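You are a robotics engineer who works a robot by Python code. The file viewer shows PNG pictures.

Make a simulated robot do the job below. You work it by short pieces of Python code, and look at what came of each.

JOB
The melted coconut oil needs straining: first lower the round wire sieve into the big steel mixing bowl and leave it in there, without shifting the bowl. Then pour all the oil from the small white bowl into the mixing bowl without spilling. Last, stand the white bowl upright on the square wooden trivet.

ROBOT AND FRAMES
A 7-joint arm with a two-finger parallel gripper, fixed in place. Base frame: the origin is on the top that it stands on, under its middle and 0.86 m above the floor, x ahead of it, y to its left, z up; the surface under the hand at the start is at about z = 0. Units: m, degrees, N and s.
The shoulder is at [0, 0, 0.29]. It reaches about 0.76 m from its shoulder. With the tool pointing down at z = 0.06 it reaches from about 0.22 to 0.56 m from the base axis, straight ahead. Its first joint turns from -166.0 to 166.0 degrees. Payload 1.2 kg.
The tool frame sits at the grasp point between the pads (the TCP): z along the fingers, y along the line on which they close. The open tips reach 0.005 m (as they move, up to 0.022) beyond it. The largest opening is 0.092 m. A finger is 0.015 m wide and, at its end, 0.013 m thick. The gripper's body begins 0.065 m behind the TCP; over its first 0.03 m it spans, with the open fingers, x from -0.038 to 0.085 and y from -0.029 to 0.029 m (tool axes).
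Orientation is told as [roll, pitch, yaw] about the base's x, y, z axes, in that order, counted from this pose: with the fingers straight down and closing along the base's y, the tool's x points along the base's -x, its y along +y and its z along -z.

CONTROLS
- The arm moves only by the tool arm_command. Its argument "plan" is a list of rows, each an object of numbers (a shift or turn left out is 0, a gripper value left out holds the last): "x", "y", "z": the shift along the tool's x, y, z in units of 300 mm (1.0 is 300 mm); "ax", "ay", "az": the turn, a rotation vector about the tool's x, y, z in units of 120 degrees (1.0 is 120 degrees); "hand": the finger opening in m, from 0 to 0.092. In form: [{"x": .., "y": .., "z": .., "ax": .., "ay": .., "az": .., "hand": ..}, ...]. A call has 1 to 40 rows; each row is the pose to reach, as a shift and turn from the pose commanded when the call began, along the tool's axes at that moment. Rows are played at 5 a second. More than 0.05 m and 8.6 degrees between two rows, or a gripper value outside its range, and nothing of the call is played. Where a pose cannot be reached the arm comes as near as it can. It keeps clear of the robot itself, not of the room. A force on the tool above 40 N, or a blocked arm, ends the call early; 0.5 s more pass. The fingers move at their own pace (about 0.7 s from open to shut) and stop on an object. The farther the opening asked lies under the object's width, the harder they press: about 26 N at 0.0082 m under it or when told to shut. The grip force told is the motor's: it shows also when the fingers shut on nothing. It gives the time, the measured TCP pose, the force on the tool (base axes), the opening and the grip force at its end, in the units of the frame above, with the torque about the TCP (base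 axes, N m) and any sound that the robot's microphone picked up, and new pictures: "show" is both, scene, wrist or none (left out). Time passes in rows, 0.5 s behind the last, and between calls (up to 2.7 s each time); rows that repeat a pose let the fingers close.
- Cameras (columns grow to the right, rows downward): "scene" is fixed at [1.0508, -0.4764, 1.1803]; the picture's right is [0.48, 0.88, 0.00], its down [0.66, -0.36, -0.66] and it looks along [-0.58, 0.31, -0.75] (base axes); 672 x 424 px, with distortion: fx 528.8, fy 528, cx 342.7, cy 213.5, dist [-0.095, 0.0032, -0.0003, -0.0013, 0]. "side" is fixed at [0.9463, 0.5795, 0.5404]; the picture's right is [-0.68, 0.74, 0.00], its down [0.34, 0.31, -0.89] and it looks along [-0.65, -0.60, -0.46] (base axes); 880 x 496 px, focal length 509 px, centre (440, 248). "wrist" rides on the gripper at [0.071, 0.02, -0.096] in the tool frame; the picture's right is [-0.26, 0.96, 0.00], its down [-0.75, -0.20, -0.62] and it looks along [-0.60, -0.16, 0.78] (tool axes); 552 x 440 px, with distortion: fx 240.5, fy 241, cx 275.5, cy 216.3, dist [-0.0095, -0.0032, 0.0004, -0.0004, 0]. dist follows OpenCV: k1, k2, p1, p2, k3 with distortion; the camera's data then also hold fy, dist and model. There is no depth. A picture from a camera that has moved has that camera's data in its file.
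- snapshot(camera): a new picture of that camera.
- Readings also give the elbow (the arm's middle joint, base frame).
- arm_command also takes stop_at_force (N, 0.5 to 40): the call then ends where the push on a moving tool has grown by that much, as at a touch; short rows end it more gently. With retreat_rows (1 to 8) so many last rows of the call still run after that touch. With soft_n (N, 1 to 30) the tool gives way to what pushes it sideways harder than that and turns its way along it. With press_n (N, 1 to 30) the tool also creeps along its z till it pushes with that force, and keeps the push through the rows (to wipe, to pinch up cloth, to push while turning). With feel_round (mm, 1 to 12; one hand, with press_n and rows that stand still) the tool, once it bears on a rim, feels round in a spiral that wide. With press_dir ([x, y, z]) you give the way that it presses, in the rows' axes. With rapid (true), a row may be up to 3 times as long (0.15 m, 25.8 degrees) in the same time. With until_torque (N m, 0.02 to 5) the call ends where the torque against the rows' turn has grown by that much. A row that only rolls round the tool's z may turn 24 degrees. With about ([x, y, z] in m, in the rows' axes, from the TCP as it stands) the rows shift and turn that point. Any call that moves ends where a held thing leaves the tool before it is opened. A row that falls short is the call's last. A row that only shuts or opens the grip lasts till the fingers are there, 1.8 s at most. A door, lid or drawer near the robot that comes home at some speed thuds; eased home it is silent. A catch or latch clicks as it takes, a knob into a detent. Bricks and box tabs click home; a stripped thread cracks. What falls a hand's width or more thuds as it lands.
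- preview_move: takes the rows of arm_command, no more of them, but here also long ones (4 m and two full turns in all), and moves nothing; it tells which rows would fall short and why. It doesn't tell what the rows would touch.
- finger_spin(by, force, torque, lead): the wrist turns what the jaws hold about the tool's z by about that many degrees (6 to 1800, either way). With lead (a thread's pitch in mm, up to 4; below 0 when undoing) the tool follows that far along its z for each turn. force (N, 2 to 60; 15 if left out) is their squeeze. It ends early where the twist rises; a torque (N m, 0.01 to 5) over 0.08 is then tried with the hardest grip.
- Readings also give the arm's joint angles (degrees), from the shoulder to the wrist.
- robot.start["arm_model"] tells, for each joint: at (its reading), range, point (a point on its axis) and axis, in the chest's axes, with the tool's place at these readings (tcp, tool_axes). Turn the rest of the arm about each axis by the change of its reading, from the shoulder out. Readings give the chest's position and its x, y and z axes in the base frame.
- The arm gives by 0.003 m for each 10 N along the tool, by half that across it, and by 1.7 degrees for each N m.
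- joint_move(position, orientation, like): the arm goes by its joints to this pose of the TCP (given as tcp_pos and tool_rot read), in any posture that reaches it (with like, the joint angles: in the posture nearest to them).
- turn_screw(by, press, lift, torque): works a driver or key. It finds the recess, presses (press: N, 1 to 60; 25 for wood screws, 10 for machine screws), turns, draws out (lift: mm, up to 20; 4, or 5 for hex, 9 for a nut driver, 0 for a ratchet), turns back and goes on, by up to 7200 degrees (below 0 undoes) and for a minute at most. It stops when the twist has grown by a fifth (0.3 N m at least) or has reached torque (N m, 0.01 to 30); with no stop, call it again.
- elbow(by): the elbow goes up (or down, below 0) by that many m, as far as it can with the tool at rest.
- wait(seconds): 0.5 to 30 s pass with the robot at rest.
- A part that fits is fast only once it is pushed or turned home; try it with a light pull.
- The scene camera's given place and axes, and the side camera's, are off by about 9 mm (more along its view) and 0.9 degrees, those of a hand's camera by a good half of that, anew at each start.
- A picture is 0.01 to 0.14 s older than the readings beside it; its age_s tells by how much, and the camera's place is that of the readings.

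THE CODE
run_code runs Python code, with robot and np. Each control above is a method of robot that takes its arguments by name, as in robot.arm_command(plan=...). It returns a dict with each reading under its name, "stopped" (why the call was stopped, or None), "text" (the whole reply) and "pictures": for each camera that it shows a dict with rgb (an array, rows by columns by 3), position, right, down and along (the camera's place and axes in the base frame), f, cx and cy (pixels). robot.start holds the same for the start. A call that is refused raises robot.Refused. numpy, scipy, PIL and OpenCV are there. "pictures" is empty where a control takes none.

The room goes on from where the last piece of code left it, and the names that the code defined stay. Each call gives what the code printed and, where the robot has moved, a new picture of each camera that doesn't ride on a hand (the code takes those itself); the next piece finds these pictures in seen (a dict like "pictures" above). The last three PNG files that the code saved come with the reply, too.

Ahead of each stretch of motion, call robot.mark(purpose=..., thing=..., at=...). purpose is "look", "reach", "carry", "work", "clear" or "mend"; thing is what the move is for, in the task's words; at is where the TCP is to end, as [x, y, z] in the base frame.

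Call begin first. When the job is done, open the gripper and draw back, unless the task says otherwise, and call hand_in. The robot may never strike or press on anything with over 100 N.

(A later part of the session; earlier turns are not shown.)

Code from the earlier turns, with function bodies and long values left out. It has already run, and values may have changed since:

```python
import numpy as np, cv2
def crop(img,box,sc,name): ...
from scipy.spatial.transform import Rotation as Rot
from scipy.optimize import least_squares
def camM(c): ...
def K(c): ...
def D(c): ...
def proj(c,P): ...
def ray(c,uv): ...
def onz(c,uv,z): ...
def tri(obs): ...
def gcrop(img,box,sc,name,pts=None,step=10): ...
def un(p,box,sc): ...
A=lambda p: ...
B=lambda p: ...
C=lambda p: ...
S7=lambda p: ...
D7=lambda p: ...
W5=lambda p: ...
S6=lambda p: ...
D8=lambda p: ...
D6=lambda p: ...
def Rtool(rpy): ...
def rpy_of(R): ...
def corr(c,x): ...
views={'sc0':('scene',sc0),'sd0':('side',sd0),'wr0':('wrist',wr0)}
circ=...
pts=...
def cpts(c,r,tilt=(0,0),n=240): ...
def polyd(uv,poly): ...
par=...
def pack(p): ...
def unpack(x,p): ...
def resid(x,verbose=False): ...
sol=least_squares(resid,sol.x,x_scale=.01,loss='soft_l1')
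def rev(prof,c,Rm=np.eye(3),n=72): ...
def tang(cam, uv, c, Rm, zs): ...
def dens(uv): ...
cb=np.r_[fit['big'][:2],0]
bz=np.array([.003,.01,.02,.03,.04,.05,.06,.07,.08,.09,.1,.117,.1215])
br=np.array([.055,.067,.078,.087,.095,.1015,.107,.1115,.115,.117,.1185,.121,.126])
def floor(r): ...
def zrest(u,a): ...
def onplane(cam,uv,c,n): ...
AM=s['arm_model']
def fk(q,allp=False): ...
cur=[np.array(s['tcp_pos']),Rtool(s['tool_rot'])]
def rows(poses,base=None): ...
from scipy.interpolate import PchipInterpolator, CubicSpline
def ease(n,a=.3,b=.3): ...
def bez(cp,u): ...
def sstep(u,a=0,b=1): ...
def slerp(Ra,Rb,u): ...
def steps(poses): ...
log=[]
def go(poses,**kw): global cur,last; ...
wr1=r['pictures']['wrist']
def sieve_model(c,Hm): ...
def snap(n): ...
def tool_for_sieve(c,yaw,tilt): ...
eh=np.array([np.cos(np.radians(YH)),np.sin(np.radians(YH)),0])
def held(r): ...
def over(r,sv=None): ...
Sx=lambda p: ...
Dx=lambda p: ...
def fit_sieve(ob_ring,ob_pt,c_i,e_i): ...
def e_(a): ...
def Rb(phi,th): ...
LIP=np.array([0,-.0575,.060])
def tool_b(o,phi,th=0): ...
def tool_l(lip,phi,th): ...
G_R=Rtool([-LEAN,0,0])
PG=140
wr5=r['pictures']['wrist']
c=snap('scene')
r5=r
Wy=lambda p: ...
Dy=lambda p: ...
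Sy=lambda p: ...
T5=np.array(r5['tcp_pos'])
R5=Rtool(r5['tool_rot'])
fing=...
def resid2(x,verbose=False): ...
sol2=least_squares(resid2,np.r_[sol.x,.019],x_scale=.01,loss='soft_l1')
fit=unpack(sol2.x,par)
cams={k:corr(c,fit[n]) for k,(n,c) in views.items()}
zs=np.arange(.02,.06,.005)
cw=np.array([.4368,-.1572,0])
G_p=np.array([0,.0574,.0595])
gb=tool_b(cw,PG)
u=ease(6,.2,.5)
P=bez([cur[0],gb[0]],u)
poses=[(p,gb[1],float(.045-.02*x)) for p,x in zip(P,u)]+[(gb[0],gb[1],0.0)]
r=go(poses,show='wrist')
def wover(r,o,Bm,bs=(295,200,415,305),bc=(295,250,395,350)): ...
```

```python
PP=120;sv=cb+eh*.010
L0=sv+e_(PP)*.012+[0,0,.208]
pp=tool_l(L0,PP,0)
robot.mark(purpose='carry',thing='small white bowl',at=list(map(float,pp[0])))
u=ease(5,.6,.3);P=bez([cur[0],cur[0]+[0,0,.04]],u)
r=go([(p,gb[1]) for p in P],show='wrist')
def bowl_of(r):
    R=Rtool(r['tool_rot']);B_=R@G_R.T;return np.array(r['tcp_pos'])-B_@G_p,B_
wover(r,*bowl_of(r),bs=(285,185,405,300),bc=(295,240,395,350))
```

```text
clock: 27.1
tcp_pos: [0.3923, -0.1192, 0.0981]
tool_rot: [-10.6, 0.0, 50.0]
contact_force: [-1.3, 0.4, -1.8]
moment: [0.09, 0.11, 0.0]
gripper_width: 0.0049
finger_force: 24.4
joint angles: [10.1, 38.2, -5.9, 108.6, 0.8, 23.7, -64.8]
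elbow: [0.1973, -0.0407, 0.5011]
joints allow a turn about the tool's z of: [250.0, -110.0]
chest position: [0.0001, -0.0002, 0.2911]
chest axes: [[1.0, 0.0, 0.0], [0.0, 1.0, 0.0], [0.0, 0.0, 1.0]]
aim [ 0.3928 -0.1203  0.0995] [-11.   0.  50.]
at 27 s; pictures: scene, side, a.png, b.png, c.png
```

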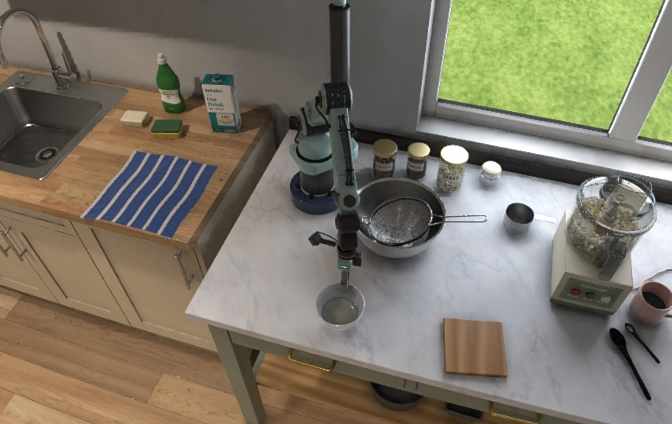

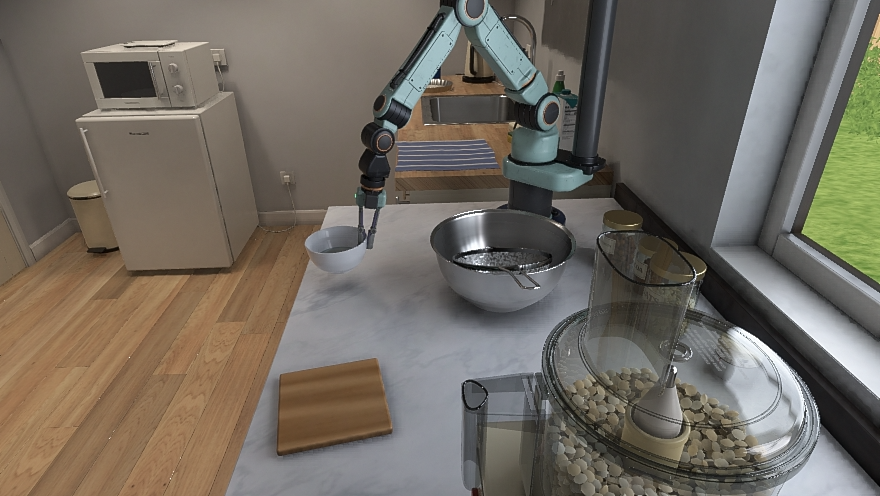

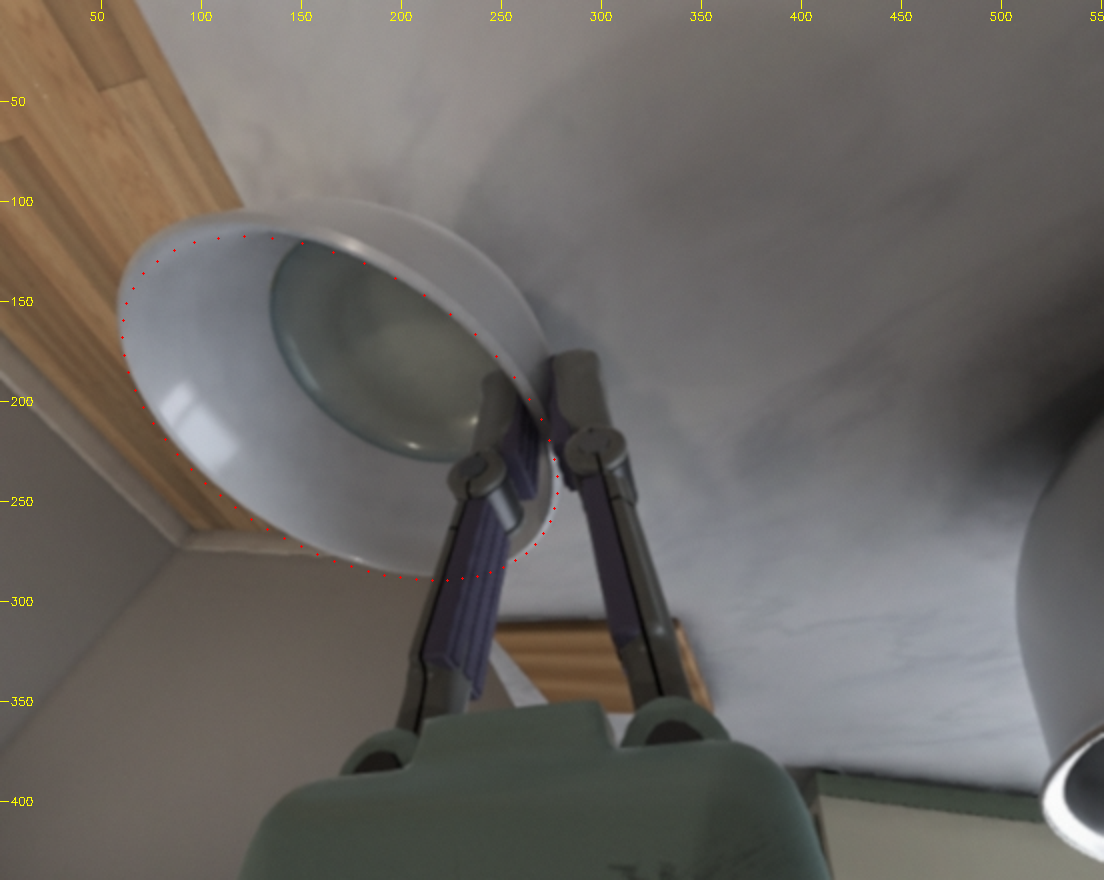

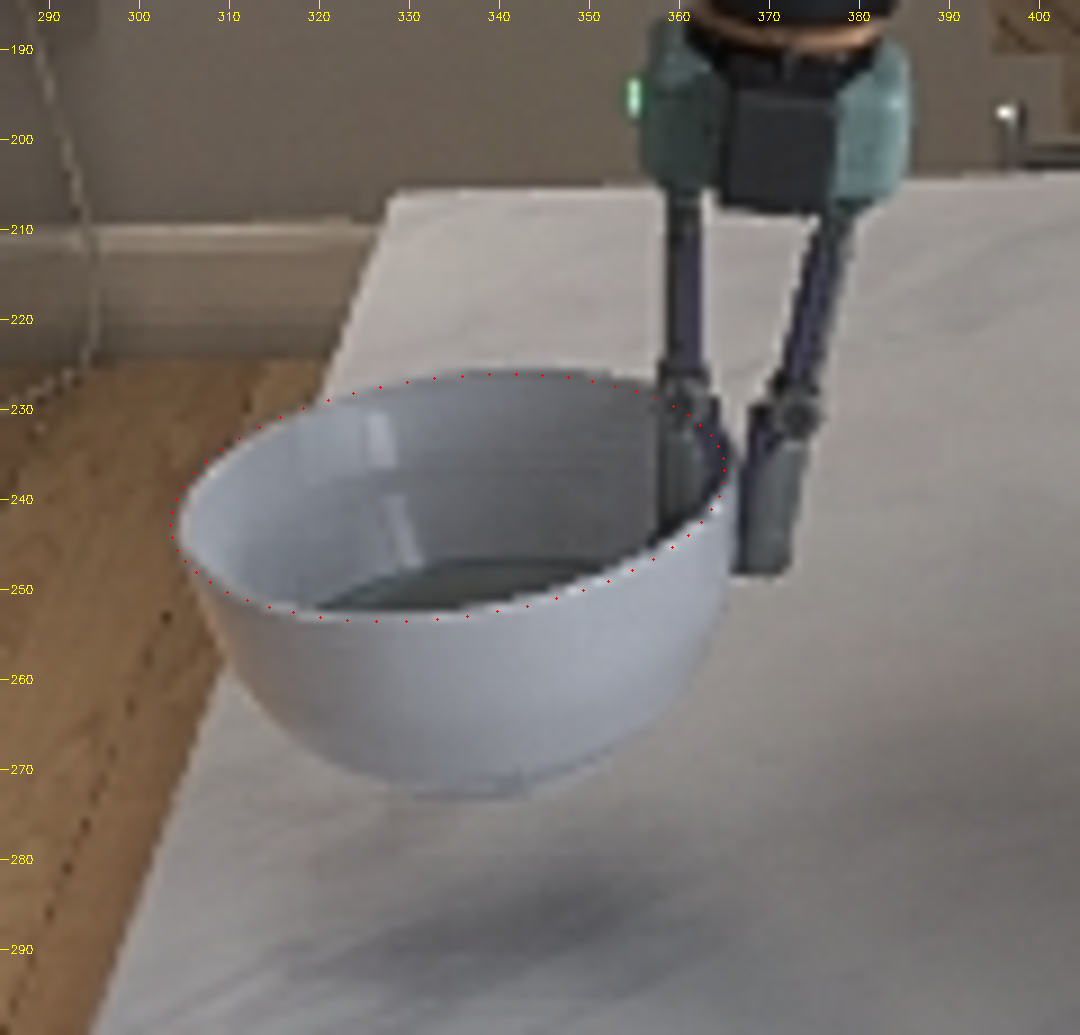

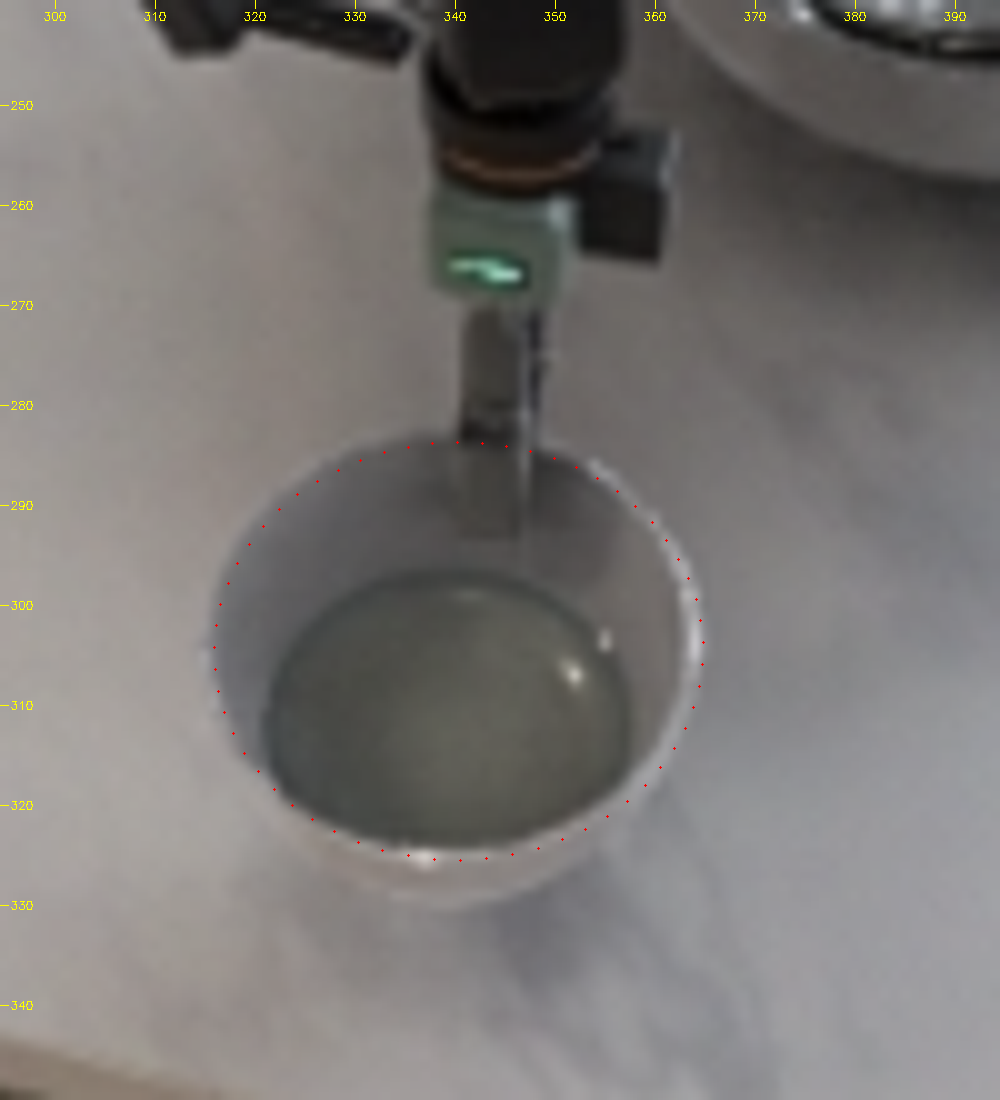

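```python
from scipy.spatial import cKDTree
cb=np.array([.2645,.110,0]);sv=cb+eh*.010
Hs=Rot.from_euler('xyz',[0,-18.3,45.3],degrees=True).as_matrix()
OBS=np.r_[rev([(np.interp(z,bz,br),z) for z in np.linspace(.06,.1215,14)]+[(.13,.123),(.124,.123)],cb,n=180),sieve_model(sv+[0,0,.091],Hs)]
tree=cKDTree(OBS)
WP=list(zip([.01,.02,.0304,.0361,.0407,.0444,.0475,.0501,.0523,.0541,.0557,.0569,.0578,.0586,.059],[0,0,*np.arange(0,.061,.005)]))
def box(lo,hi,n=6): return np.array(np.meshgrid(*[np.linspace(a,b,n) for a,b in zip(lo,hi)])).reshape(3,-1).T
HAND=np.r_[box([-.008,-.02,-.065],[.008,.02,.022]),box([-.04,-.03,-.13],[.1,.04,-.065]),box([-.045,-.045,-.24],[.045,.045,-.13])]
def clear(p,R):
    B_=R@G_R.T;o=p-B_@G_p
    return round(tree.query(rev(WP,o,B_,48))[0].min(),3),round(tree.query(HAND@R.T+p)[0].min(),3)
lipz=PchipInterpolator([0,20,40,60,80,120],[.21,.182,.158,.143,.136,.134])
def pour_pose(th): return tool_l(sv+e_(PP)*np.interp(th,[0,40,115],[0,.008,.012])+[0,0,float(lipz(th))],PP,th)
l0=cur[0]+cur[1]@G_R.T@(LIP-G_p)
TH0=20;l1=sv+e_(PP)*.004+[0,0,float(lipz(TH0))]
u=ease(20,.3,.4)
Pl=bez([l0,l0+[0,.01,.12],[.40,-.07,.235],l1+[.025,-.04,.035],l1],u)
carry=[tool_l(p,PG+(PP-PG)*sstep(x,.05,.9),TH0*sstep(i/19,.55,1)) for i,(p,x) in enumerate(zip(Pl,u))]
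print(steps(carry));print([tuple(map(float,clear(*t))) for t in carry])
ths=np.r_[22,26,31,np.arange(35,85,2.5),np.arange(85,112,3.5),112,113]
pour=[pour_pose(t) for t in ths];print(len(ths),[tuple(map(float,clear(*t))) for t in pour])
print(robot.preview_move(plan=rows(carry[1::2]+pour[::2]+pour[-1:]))['text'])
lo,hi=np.array(AM['range']).T
def ik(p,R,q0):
    def f(q):
        a,b=fk(q);return np.r_[(a-p)*1000,Rot.from_matrix(b@R.T).as_rotvec()*300,(q-q0)*.05,.004*(q-(lo+hi)/2)*168/(hi-lo)]
    return least_squares(f,q0,bounds=(lo,hi)).x
q=np.array(r['joint angles'])
for t in carry[3::4]+pour[3::4]:
    q=ik(*t,q);print(np.round(q),np.round(fk(q,True)[2][[3,5]],2).tolist())
```

```text
(np.float64(0.0351), np.float64(3.48))
[(0.13, 0.08), (0.128, 0.083), (0.125, 0.089), (0.119, 0.097), (0.108, 0.091), (0.09, 0.074), (0.069, 0.06), (0.048, 0.059), (0.032, 0.068), (0.033, 0.078), (0.033, 0.093), (0.041, 0.101), (0.056, 0.091), (0.058, 0.086), (0.053, 0.077), (0.046, 0.074), (0.041, 0.075), (0.037, 0.076), (0.035, 0.076), (0.034, 0.076)]
33 [(0.033, 0.077), (0.032, 0.079), (0.031, 0.08), (0.03, 0.082), (0.03, 0.084), (0.03, 0.085), (0.03, 0.087), (0.03, 0.089), (0.031, 0.091), (0.031, 0.093), (0.032, 0.095), (0.033, 0.097), (0.034, 0.1), (0.035, 0.102), (0.036, 0.105), (0.037, 0.107), (0.038, 0.11), (0.039, 0.113), (0.04, 0.115), (0.042, 0.116), (0.043, 0.118), (0.044, 0.12), (0.046, 0.121), (0.047, 0.118), (0.049, 0.111), (0.05, 0.103), (0.051, 0.094), (0.051, 0.085), (0.051, 0.076), (0.051, 0.067), (0.051, 0.058), (0.051, 0.052), (0.051, 0.049)]
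every row is in reach
[  8.  31.  -6. 110.   2.  30. -64.] [[0.17, -0.03, 0.52], [0.36, -0.09, 0.34]]
[ -2.  14.   2. 120.  12.  39. -47.] [[0.1, 0.01, 0.56], [0.32, 0.01, 0.4]]
[-17.  11.  16. 124.  19.  44. -14.] [[0.08, 0.03, 0.57], [0.26, 0.14, 0.41]]
[-20.  11.  23. 122.   6.  48.   8.] [[0.07, 0.04, 0.57], [0.23, 0.19, 0.41]]
[-16.  10.  24. 123.  -7.  46.  15.] [[0.07, 0.03, 0.57], [0.23, 0.19, 0.41]]
[ -4.  12.  20. 124. -28.  44.  14.] [[0.09, 0.02, 0.57], [0.26, 0.14, 0.41]]
[  3.  15.  18. 123. -41.  44.  13.] [[0.1, 0.0, 0.56], [0.28, 0.1, 0.4]]
[ 10.  21.  17. 121. -52.  45.  13.] [[0.13, -0.02, 0.55], [0.3, 0.06, 0.38]]
[ 17.  28.  18. 118. -62.  47.  14.] [[0.16, -0.04, 0.53], [0.32, 0.03, 0.36]]
[ 23.  37.  19. 114. -71.  50.  16.] [[0.18, -0.07, 0.51], [0.34, -0.0, 0.33]]
[ 28.  46.  22. 109. -79.  52.  21.] [[0.21, -0.1, 0.47], [0.36, -0.03, 0.3]]
[ 39.  63.  34. 101. -84.  59.  31.] [[0.22, -0.16, 0.4], [0.37, -0.06, 0.25]]
[ 47.  84.  50.  94. -84.  68.  42.] [[0.21, -0.2, 0.3], [0.38, -0.08, 0.2]]
at 27 s; pictures: scene, side
```

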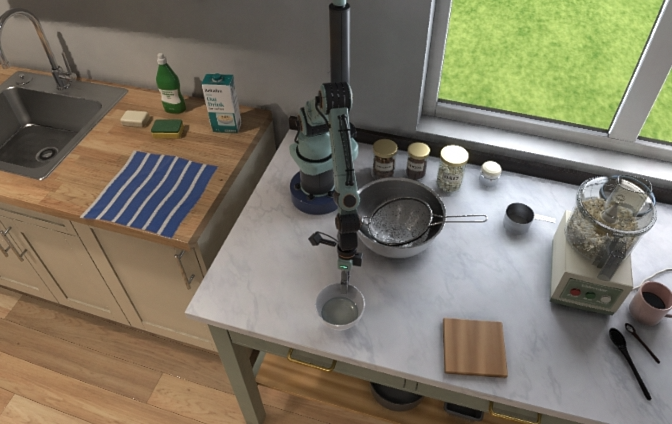

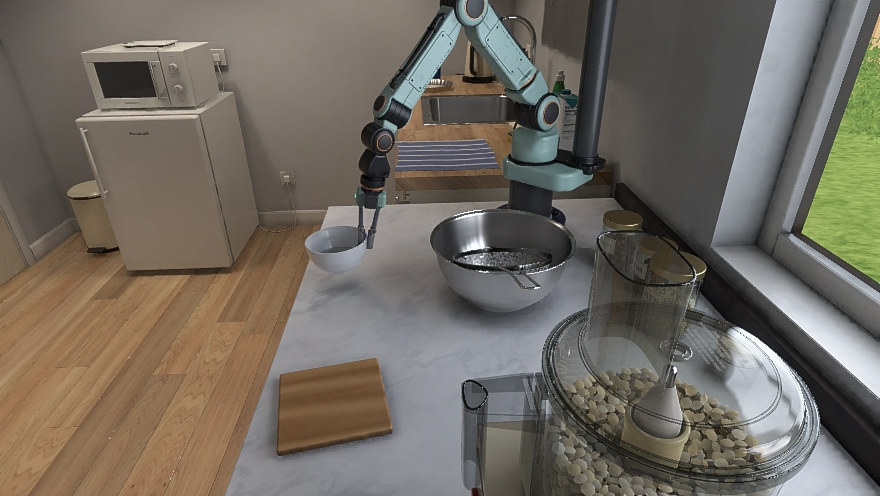

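```python
for PP in (90,100,110):
    q=np.array([-20,11,23,122,6,48,8.])
    for th in (20,40,60,80,90,100,108,115):
        t=pour_pose(th);q=ik(*t,q);print(PP,th,np.round(q),np.round(fk(q,True)[2][[3,5]],2).tolist(),tuple(map(float,clear(*t))),round(np.hypot(*(HAND@t[1].T+t[0])[:,:2].T).min(),3))
```

```text
90 20 [-14.  17.  26. 113.   1.  45.  38.] [[0.11, 0.04, 0.56], [0.27, 0.2, 0.41]] (0.027, 0.075) 0.248
90 40 [  1.  13.  22. 124. -26.  31.  37.] [[0.09, 0.01, 0.57], [0.27, 0.12, 0.4]] (0.021, 0.084) 0.212
90 60 [ 15.  17.  16. 131. -49.  23.  25.] [[0.11, -0.02, 0.56], [0.27, 0.04, 0.37]] (0.026, 0.099) 0.184
90 80 [ 29.  30.  14. 133. -67.  24.  11.] [[0.15, -0.08, 0.53], [0.27, -0.04, 0.32]] (0.037, 0.114) 0.172
90 90 [ 34.  39.  13. 131. -75.  27.   6.] [[0.17, -0.11, 0.5], [0.27, -0.06, 0.29]] (0.044, 0.108) 0.172
90 100 [ 39.  49.  13. 129. -81.  31.   3.] [[0.19, -0.14, 0.46], [0.27, -0.09, 0.25]] (0.05, 0.082) 0.172
90 108 [ 44.  57.  16. 126. -84.  34.   3.] [[0.19, -0.17, 0.42], [0.27, -0.1, 0.22]] (0.053, 0.061) 0.172
90 115 [ 49.  66.  21. 123. -84.  38.   3.] [[0.19, -0.2, 0.39], [0.27, -0.11, 0.19]] (0.054, 0.043) 0.172
100 20 [-15.  15.  25. 116.  -2.  46.  31.] [[0.1, 0.04, 0.56], [0.26, 0.2, 0.41]] (0.029, 0.075) 0.229
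100 40 [  0.  13.  21. 124. -30.  35.  29.] [[0.09, 0.01, 0.57], [0.27, 0.12, 0.4]] (0.023, 0.084) 0.202
100 60 [ 15.  19.  17. 127. -52.  31.  20.] [[0.12, -0.02, 0.56], [0.29, 0.04, 0.37]] (0.028, 0.101) 0.189
100 80 [ 28.  33.  15. 126. -69.  33.  13.] [[0.17, -0.08, 0.52], [0.3, -0.03, 0.32]] (0.039, 0.115) 0.188
100 90 [ 33.  42.  15. 123. -77.  36.  11.] [[0.19, -0.11, 0.49], [0.3, -0.06, 0.29]] (0.045, 0.108) 0.188
100 100 [ 37.  52.  16. 119. -84.  39.  12.] [[0.2, -0.14, 0.45], [0.31, -0.08, 0.25]] (0.051, 0.082) 0.188
100 108 [ 44.  61.  23. 116. -84.  43.  13.] [[0.2, -0.18, 0.41], [0.31, -0.1, 0.22]] (0.053, 0.061) 0.188
100 115 [ 49.  70.  28. 112. -84.  46.  15.] [[0.2, -0.2, 0.37], [0.31, -0.11, 0.19]] (0.053, 0.043) 0.189
110 20 [-16.  13.  25. 119.  -5.  46.  23.] [[0.08, 0.04, 0.57], [0.24, 0.19, 0.41]] (0.031, 0.076) 0.211
110 40 [  0.  13.  20. 124. -32.  39.  22.] [[0.09, 0.01, 0.57], [0.27, 0.12, 0.4]] (0.026, 0.085) 0.197
110 60 [ 15.  22.  17. 124. -54.  39.  16.] [[0.13, -0.03, 0.55], [0.3, 0.04, 0.37]] (0.031, 0.101) 0.195
110 80 [ 27.  37.  18. 119. -72.  42.  15.] [[0.18, -0.08, 0.5], [0.32, -0.03, 0.32]] (0.042, 0.117) 0.195
110 90 [ 32.  47.  19. 115. -79.  45.  17.] [[0.2, -0.11, 0.47], [0.33, -0.05, 0.29]] (0.047, 0.108) 0.197
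110 100 [ 38.  57.  24. 110. -84.  48.  21.] [[0.21, -0.15, 0.43], [0.34, -0.07, 0.25]] (0.051, 0.082) 0.203
110 108 [ 44.  67.  32. 106. -84.  52.  24.] [[0.21, -0.18, 0.38], [0.35, -0.09, 0.22]] (0.052, 0.061) 0.206
110 115 [ 49.  77.  39. 102. -84.  57.  29.] [[0.2, -0.2, 0.33], [0.35, -0.1, 0.19]] (0.052, 0.044) 0.209
at 27 s; pictures: none, as the robot has not moved
```

```python
PP=110
lipz=PchipInterpolator([0,20,40,60,80,120],[.21,.182,.160,.146,.139,.138])
l1=sv+e_(PP)*.004+[0,0,float(lipz(TH0))]
u=ease(20,.3,.4)
Pl=bez([l0,l0+[0,.01,.12],[.40,-.07,.24],l1+[.025,-.04,.035],l1],u)
carry=[tool_l(p,PG+(PP-PG)*sstep(x,.05,.9),TH0*sstep(i/19,.55,1)) for i,(p,x) in enumerate(zip(Pl,u))]
print(steps(carry),np.min([clear(*t) for t in carry],0));assert np.min([clear(*t) for t in carry])>.024
robot.mark(purpose='carry',thing='small white bowl',at=list(map(float,carry[-1][0])))
r=go(carry,show='wrist')
wover(r,*bowl_of(r),bs=(410,130,610,325),bc=(320,120,500,275))
```

```text
(np.float64(0.0357), np.float64(4.05)) [0.031 0.061]
clock: 31.4
tcp_pos: [0.2327, 0.2224, 0.2212]
tool_rot: [9.1, 0.1, 20.0]
contact_force: [0.6, 0.8, -1.9]
moment: [0.1, 0.01, -0.01]
gripper_width: 0.0049
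finger_force: 24.7
joint angles: [-15.1, 12.6, 25.3, 119.5, -4.8, 45.9, 23.2]
elbow: [0.0811, 0.0345, 0.5666]
joints allow a turn about the tool's z of: [150.0, -190.0]
chest position: [0.0001, -0.0002, 0.2911]
chest axes: [[1.0, 0.0, 0.0], [0.0, 1.0, 0.0], [0.0, 0.0, 1.0]]
aim [0.2332 0.2224 0.2208] [ 9.  0. 20.]
at 32 s; pictures: scene, side, a.png, b.png, c.png
```

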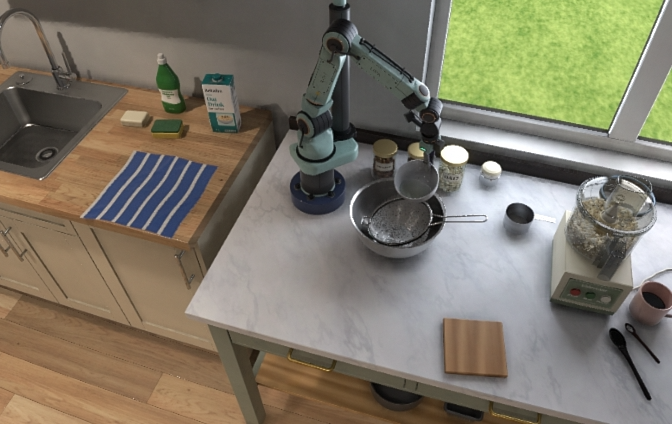

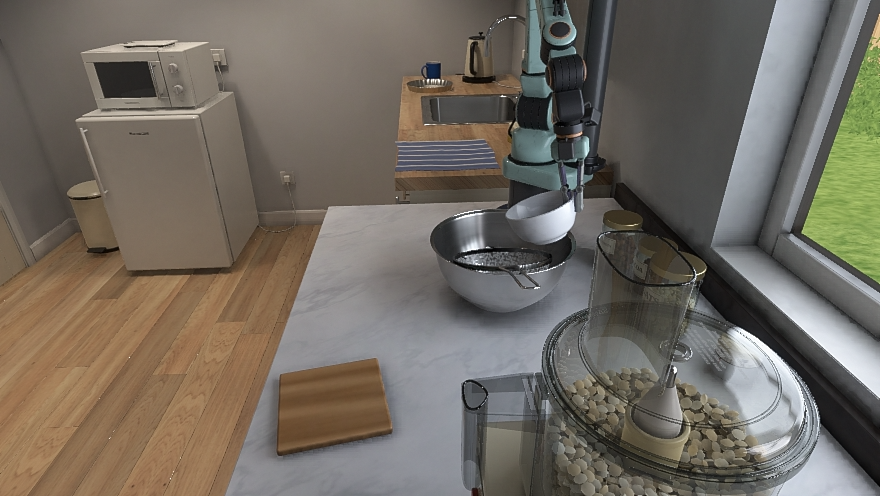

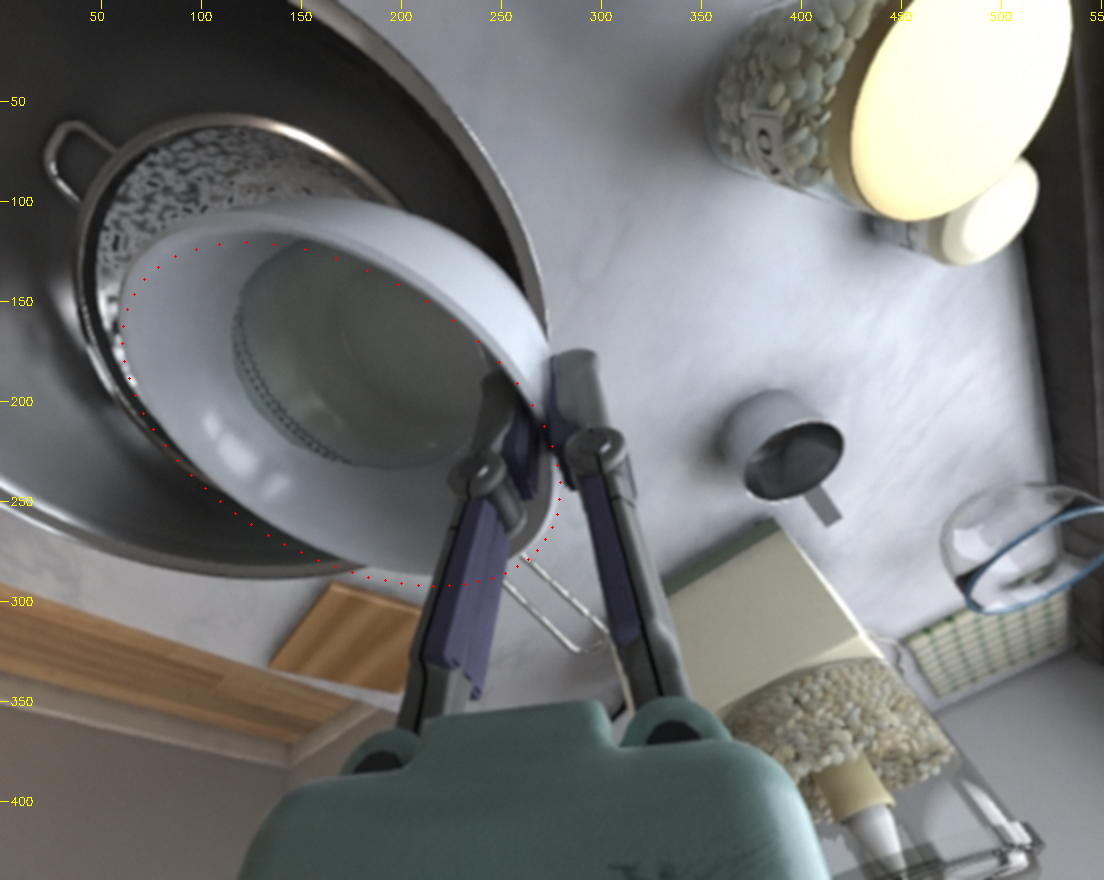

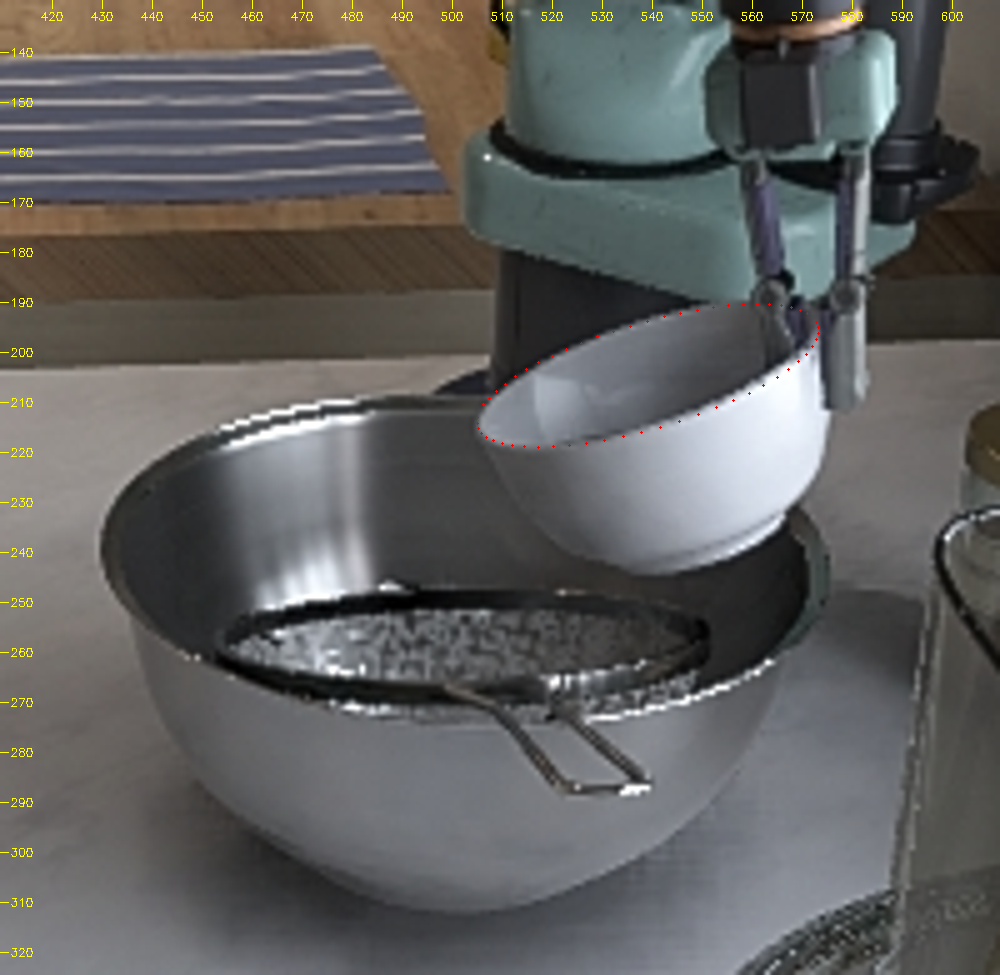

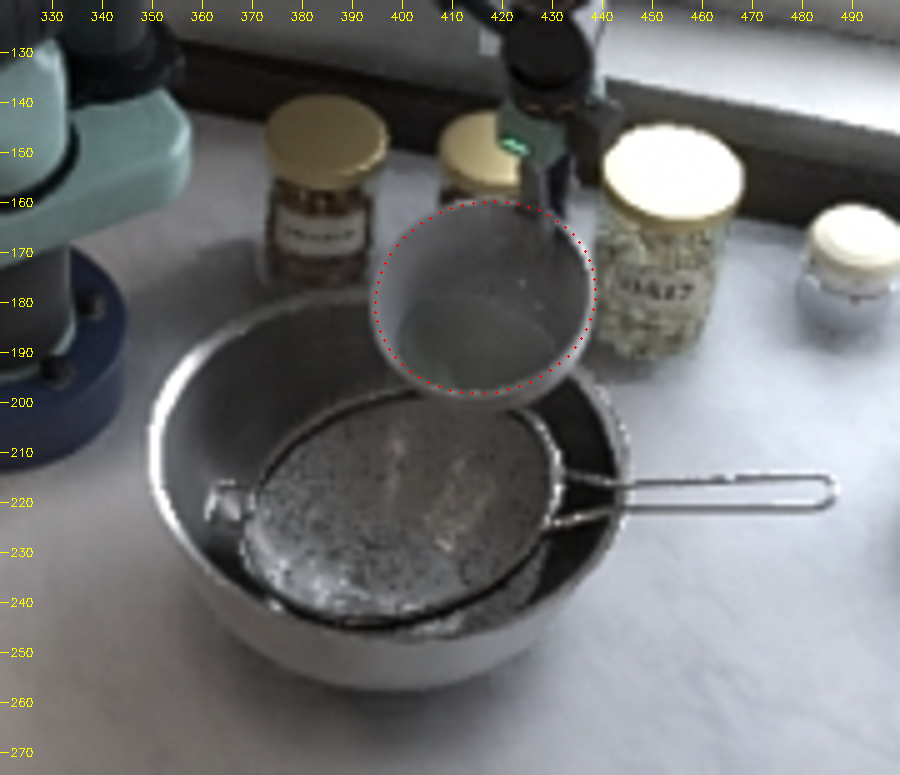

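```python
ths=np.r_[22,26,31,np.arange(35,85,2.3),np.arange(86,108,3),109,110]
pour=[pour_pose(t) for t in ths];print(len(ths),steps(pour),np.min([clear(*t) for t in pour],0))
pv=robot.preview_move(plan=rows(pour))['text'];print(pv);assert 'every row' in pv
robot.mark(purpose='work',thing='oil from the small white bowl into the mixing bowl',at=list(map(float,pour[-1][0])))
r=go(pour,show='wrist')
def plain(bs=(400,120,610,325),bc=(320,120,500,275)):
    c=snap('wrist');gcrop(c['rgb'],(0,0,552,440),2,'a.png',step=50)
    c=snap('side');gcrop(c['rgb'],bs,max(2,1100//(bs[2]-bs[0])),'b.png')
    c=snap('scene');gcrop(c['rgb'],bc,max(2,1100//(bc[2]-bc[0])),'c.png')
plain()
```

```text
35 (np.float64(0.0059), np.float64(5.0)) [0.028 0.06 ]
every row is in reach
clock: 39.5
tcp_pos: [0.2802, 0.0913, 0.2463]
tool_rot: [99.3, 0.0, 20.2]
contact_force: [0.3, -0.1, -1.3]
moment: [-0.07, -0.05, -0.03]
gripper_width: 0.0049
finger_force: 25.2
joint angles: [52.1, 73.6, 43.6, 106.9, -72.8, 57.8, 22.9]
elbow: [0.1909, -0.2128, 0.3493]
joints allow a turn about the tool's z of: [200.0, -190.0]
chest position: [0.0001, -0.0002, 0.2911]
chest axes: [[1.0, 0.0, 0.0], [0.0, 1.0, 0.0], [0.0, 0.0, 1.0]]
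aim [0.2808 0.0916 0.2462] [99.  0. 20.]
at 41 s; pictures: scene, side, a.png, b.png, c.png
```

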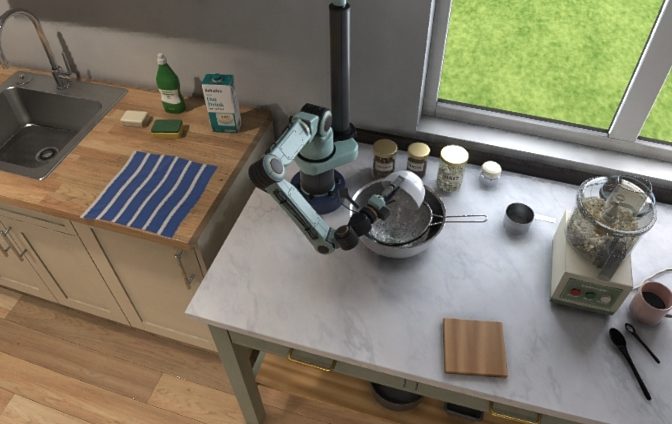

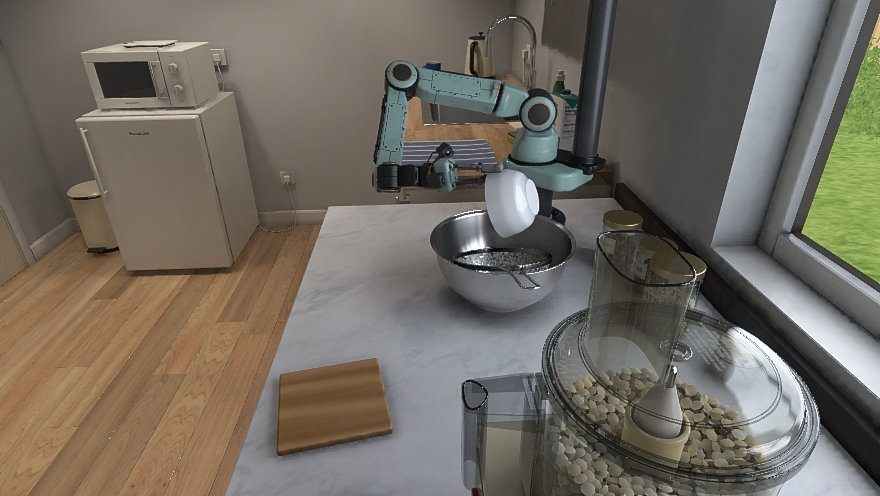

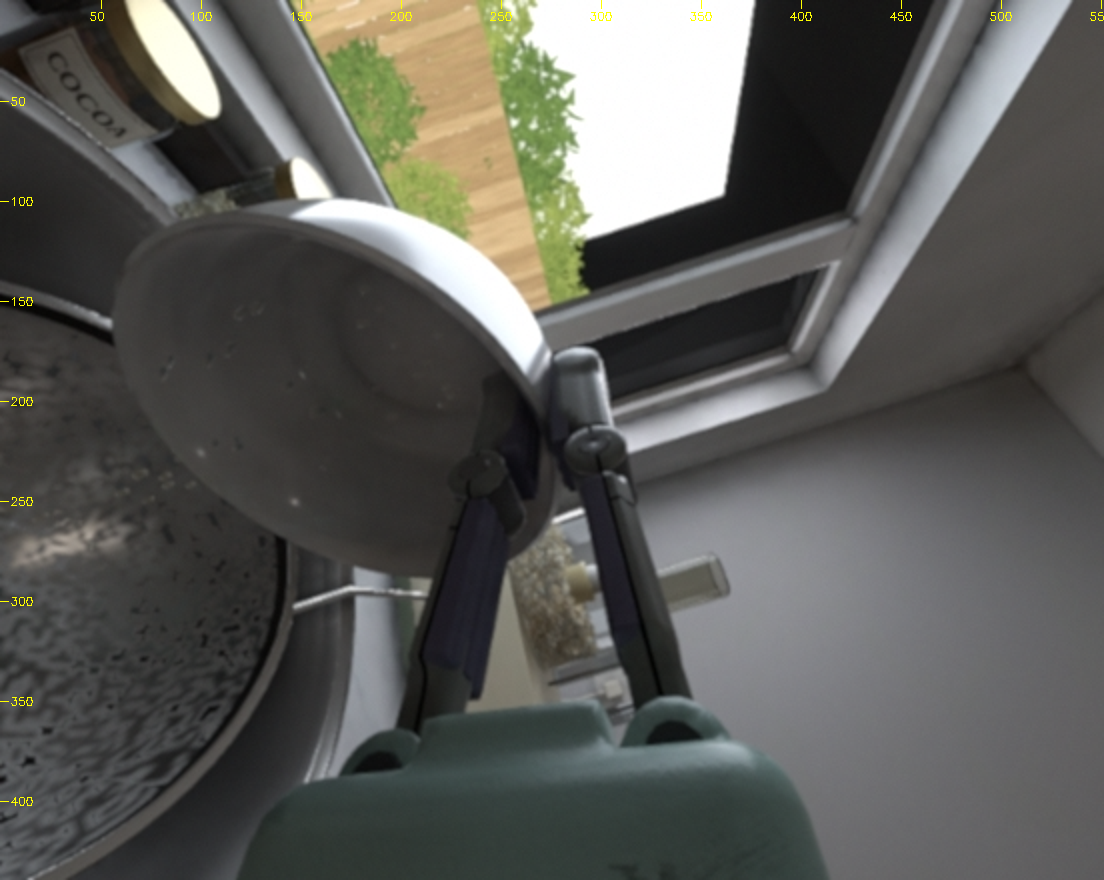

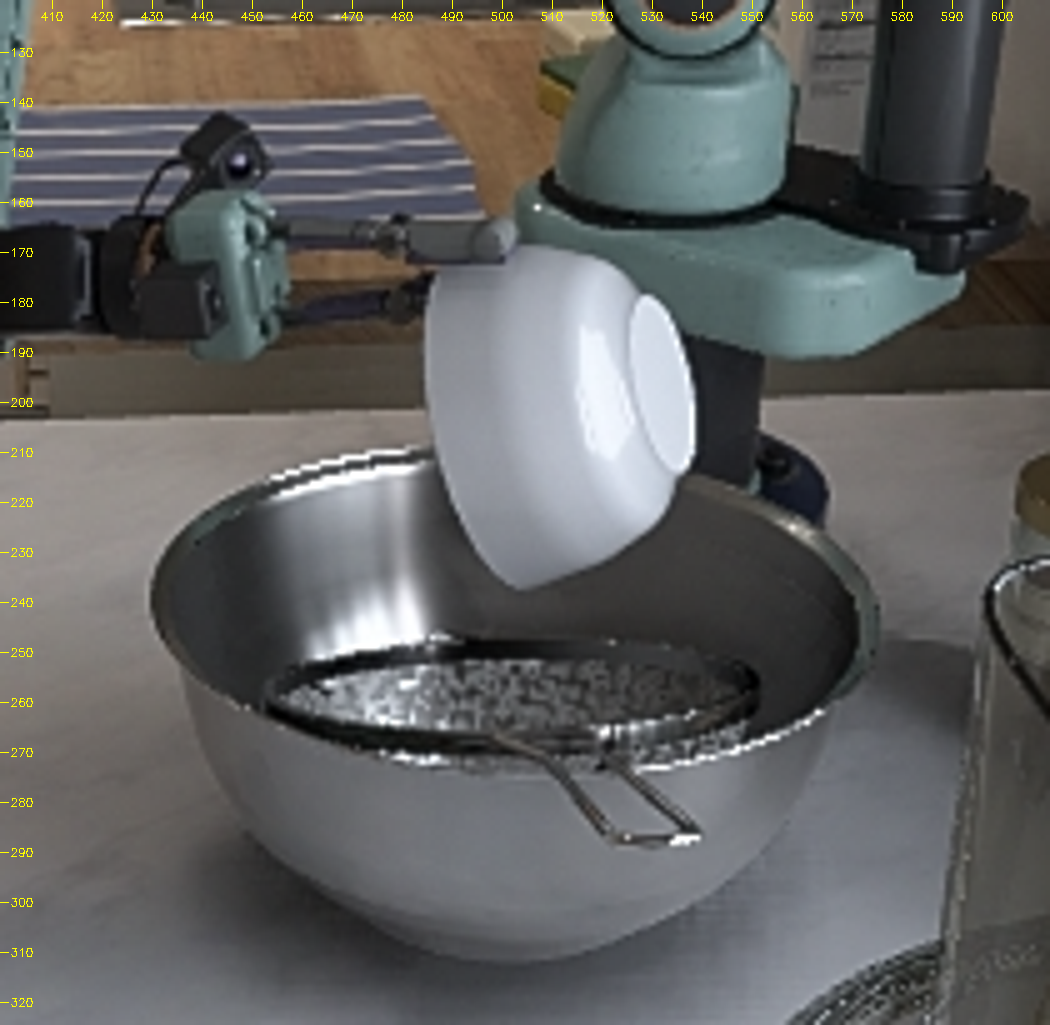

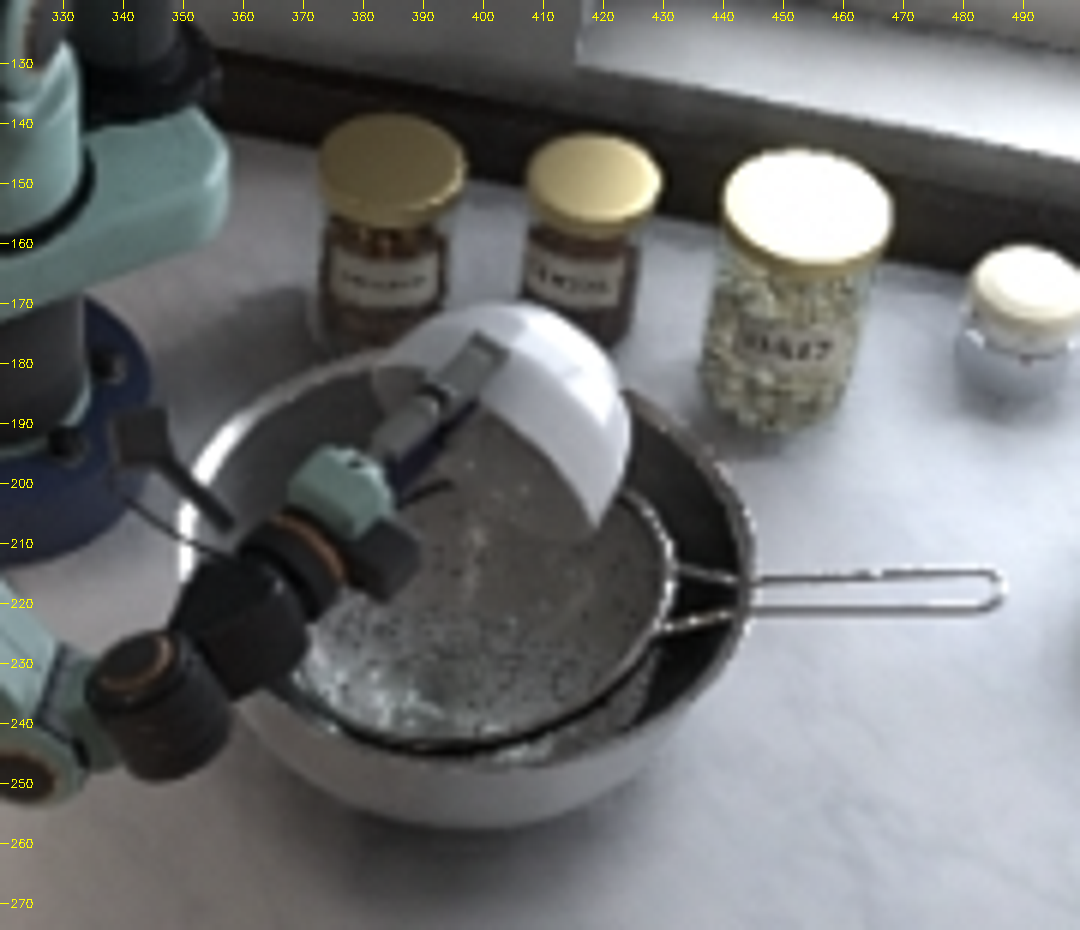

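```python
def bright(img,gm=.6): return (255*(np.asarray(img)/255.)**gm).astype(np.uint8)
c=snap('wrist');gcrop(bright(c['rgb']),(20,90,290,300),4,'a.png',step=50)
w=robot.wait(seconds=2.5);print(w['text'])
c=snap('wrist');gcrop(bright(c['rgb']),(20,90,290,300),4,'b.png',step=50)
```

```text
clock: 43.9
tcp_pos: [0.2802, 0.0914, 0.2465]
tool_rot: [99.3, 0.0, 20.1]
contact_force: [-0.2, -0.8, -2.1]
mean force: [-0.04, -0.07, -1.82]
moment: [-0.08, -0.04, -0.01]
gripper_width: 0.0049
finger_force: 24.9
joint angles: [52.1, 73.6, 43.6, 106.9, -72.9, 57.8, 23.0]
elbow: [0.1909, -0.2128, 0.3493]
chest position: [0.0001, -0.0002, 0.2911]
chest axes: [[1.0, 0.0, 0.0], [0.0, 1.0, 0.0], [0.0, 0.0, 1.0]]
at 44 s; pictures: scene, side, a.png, b.png
```

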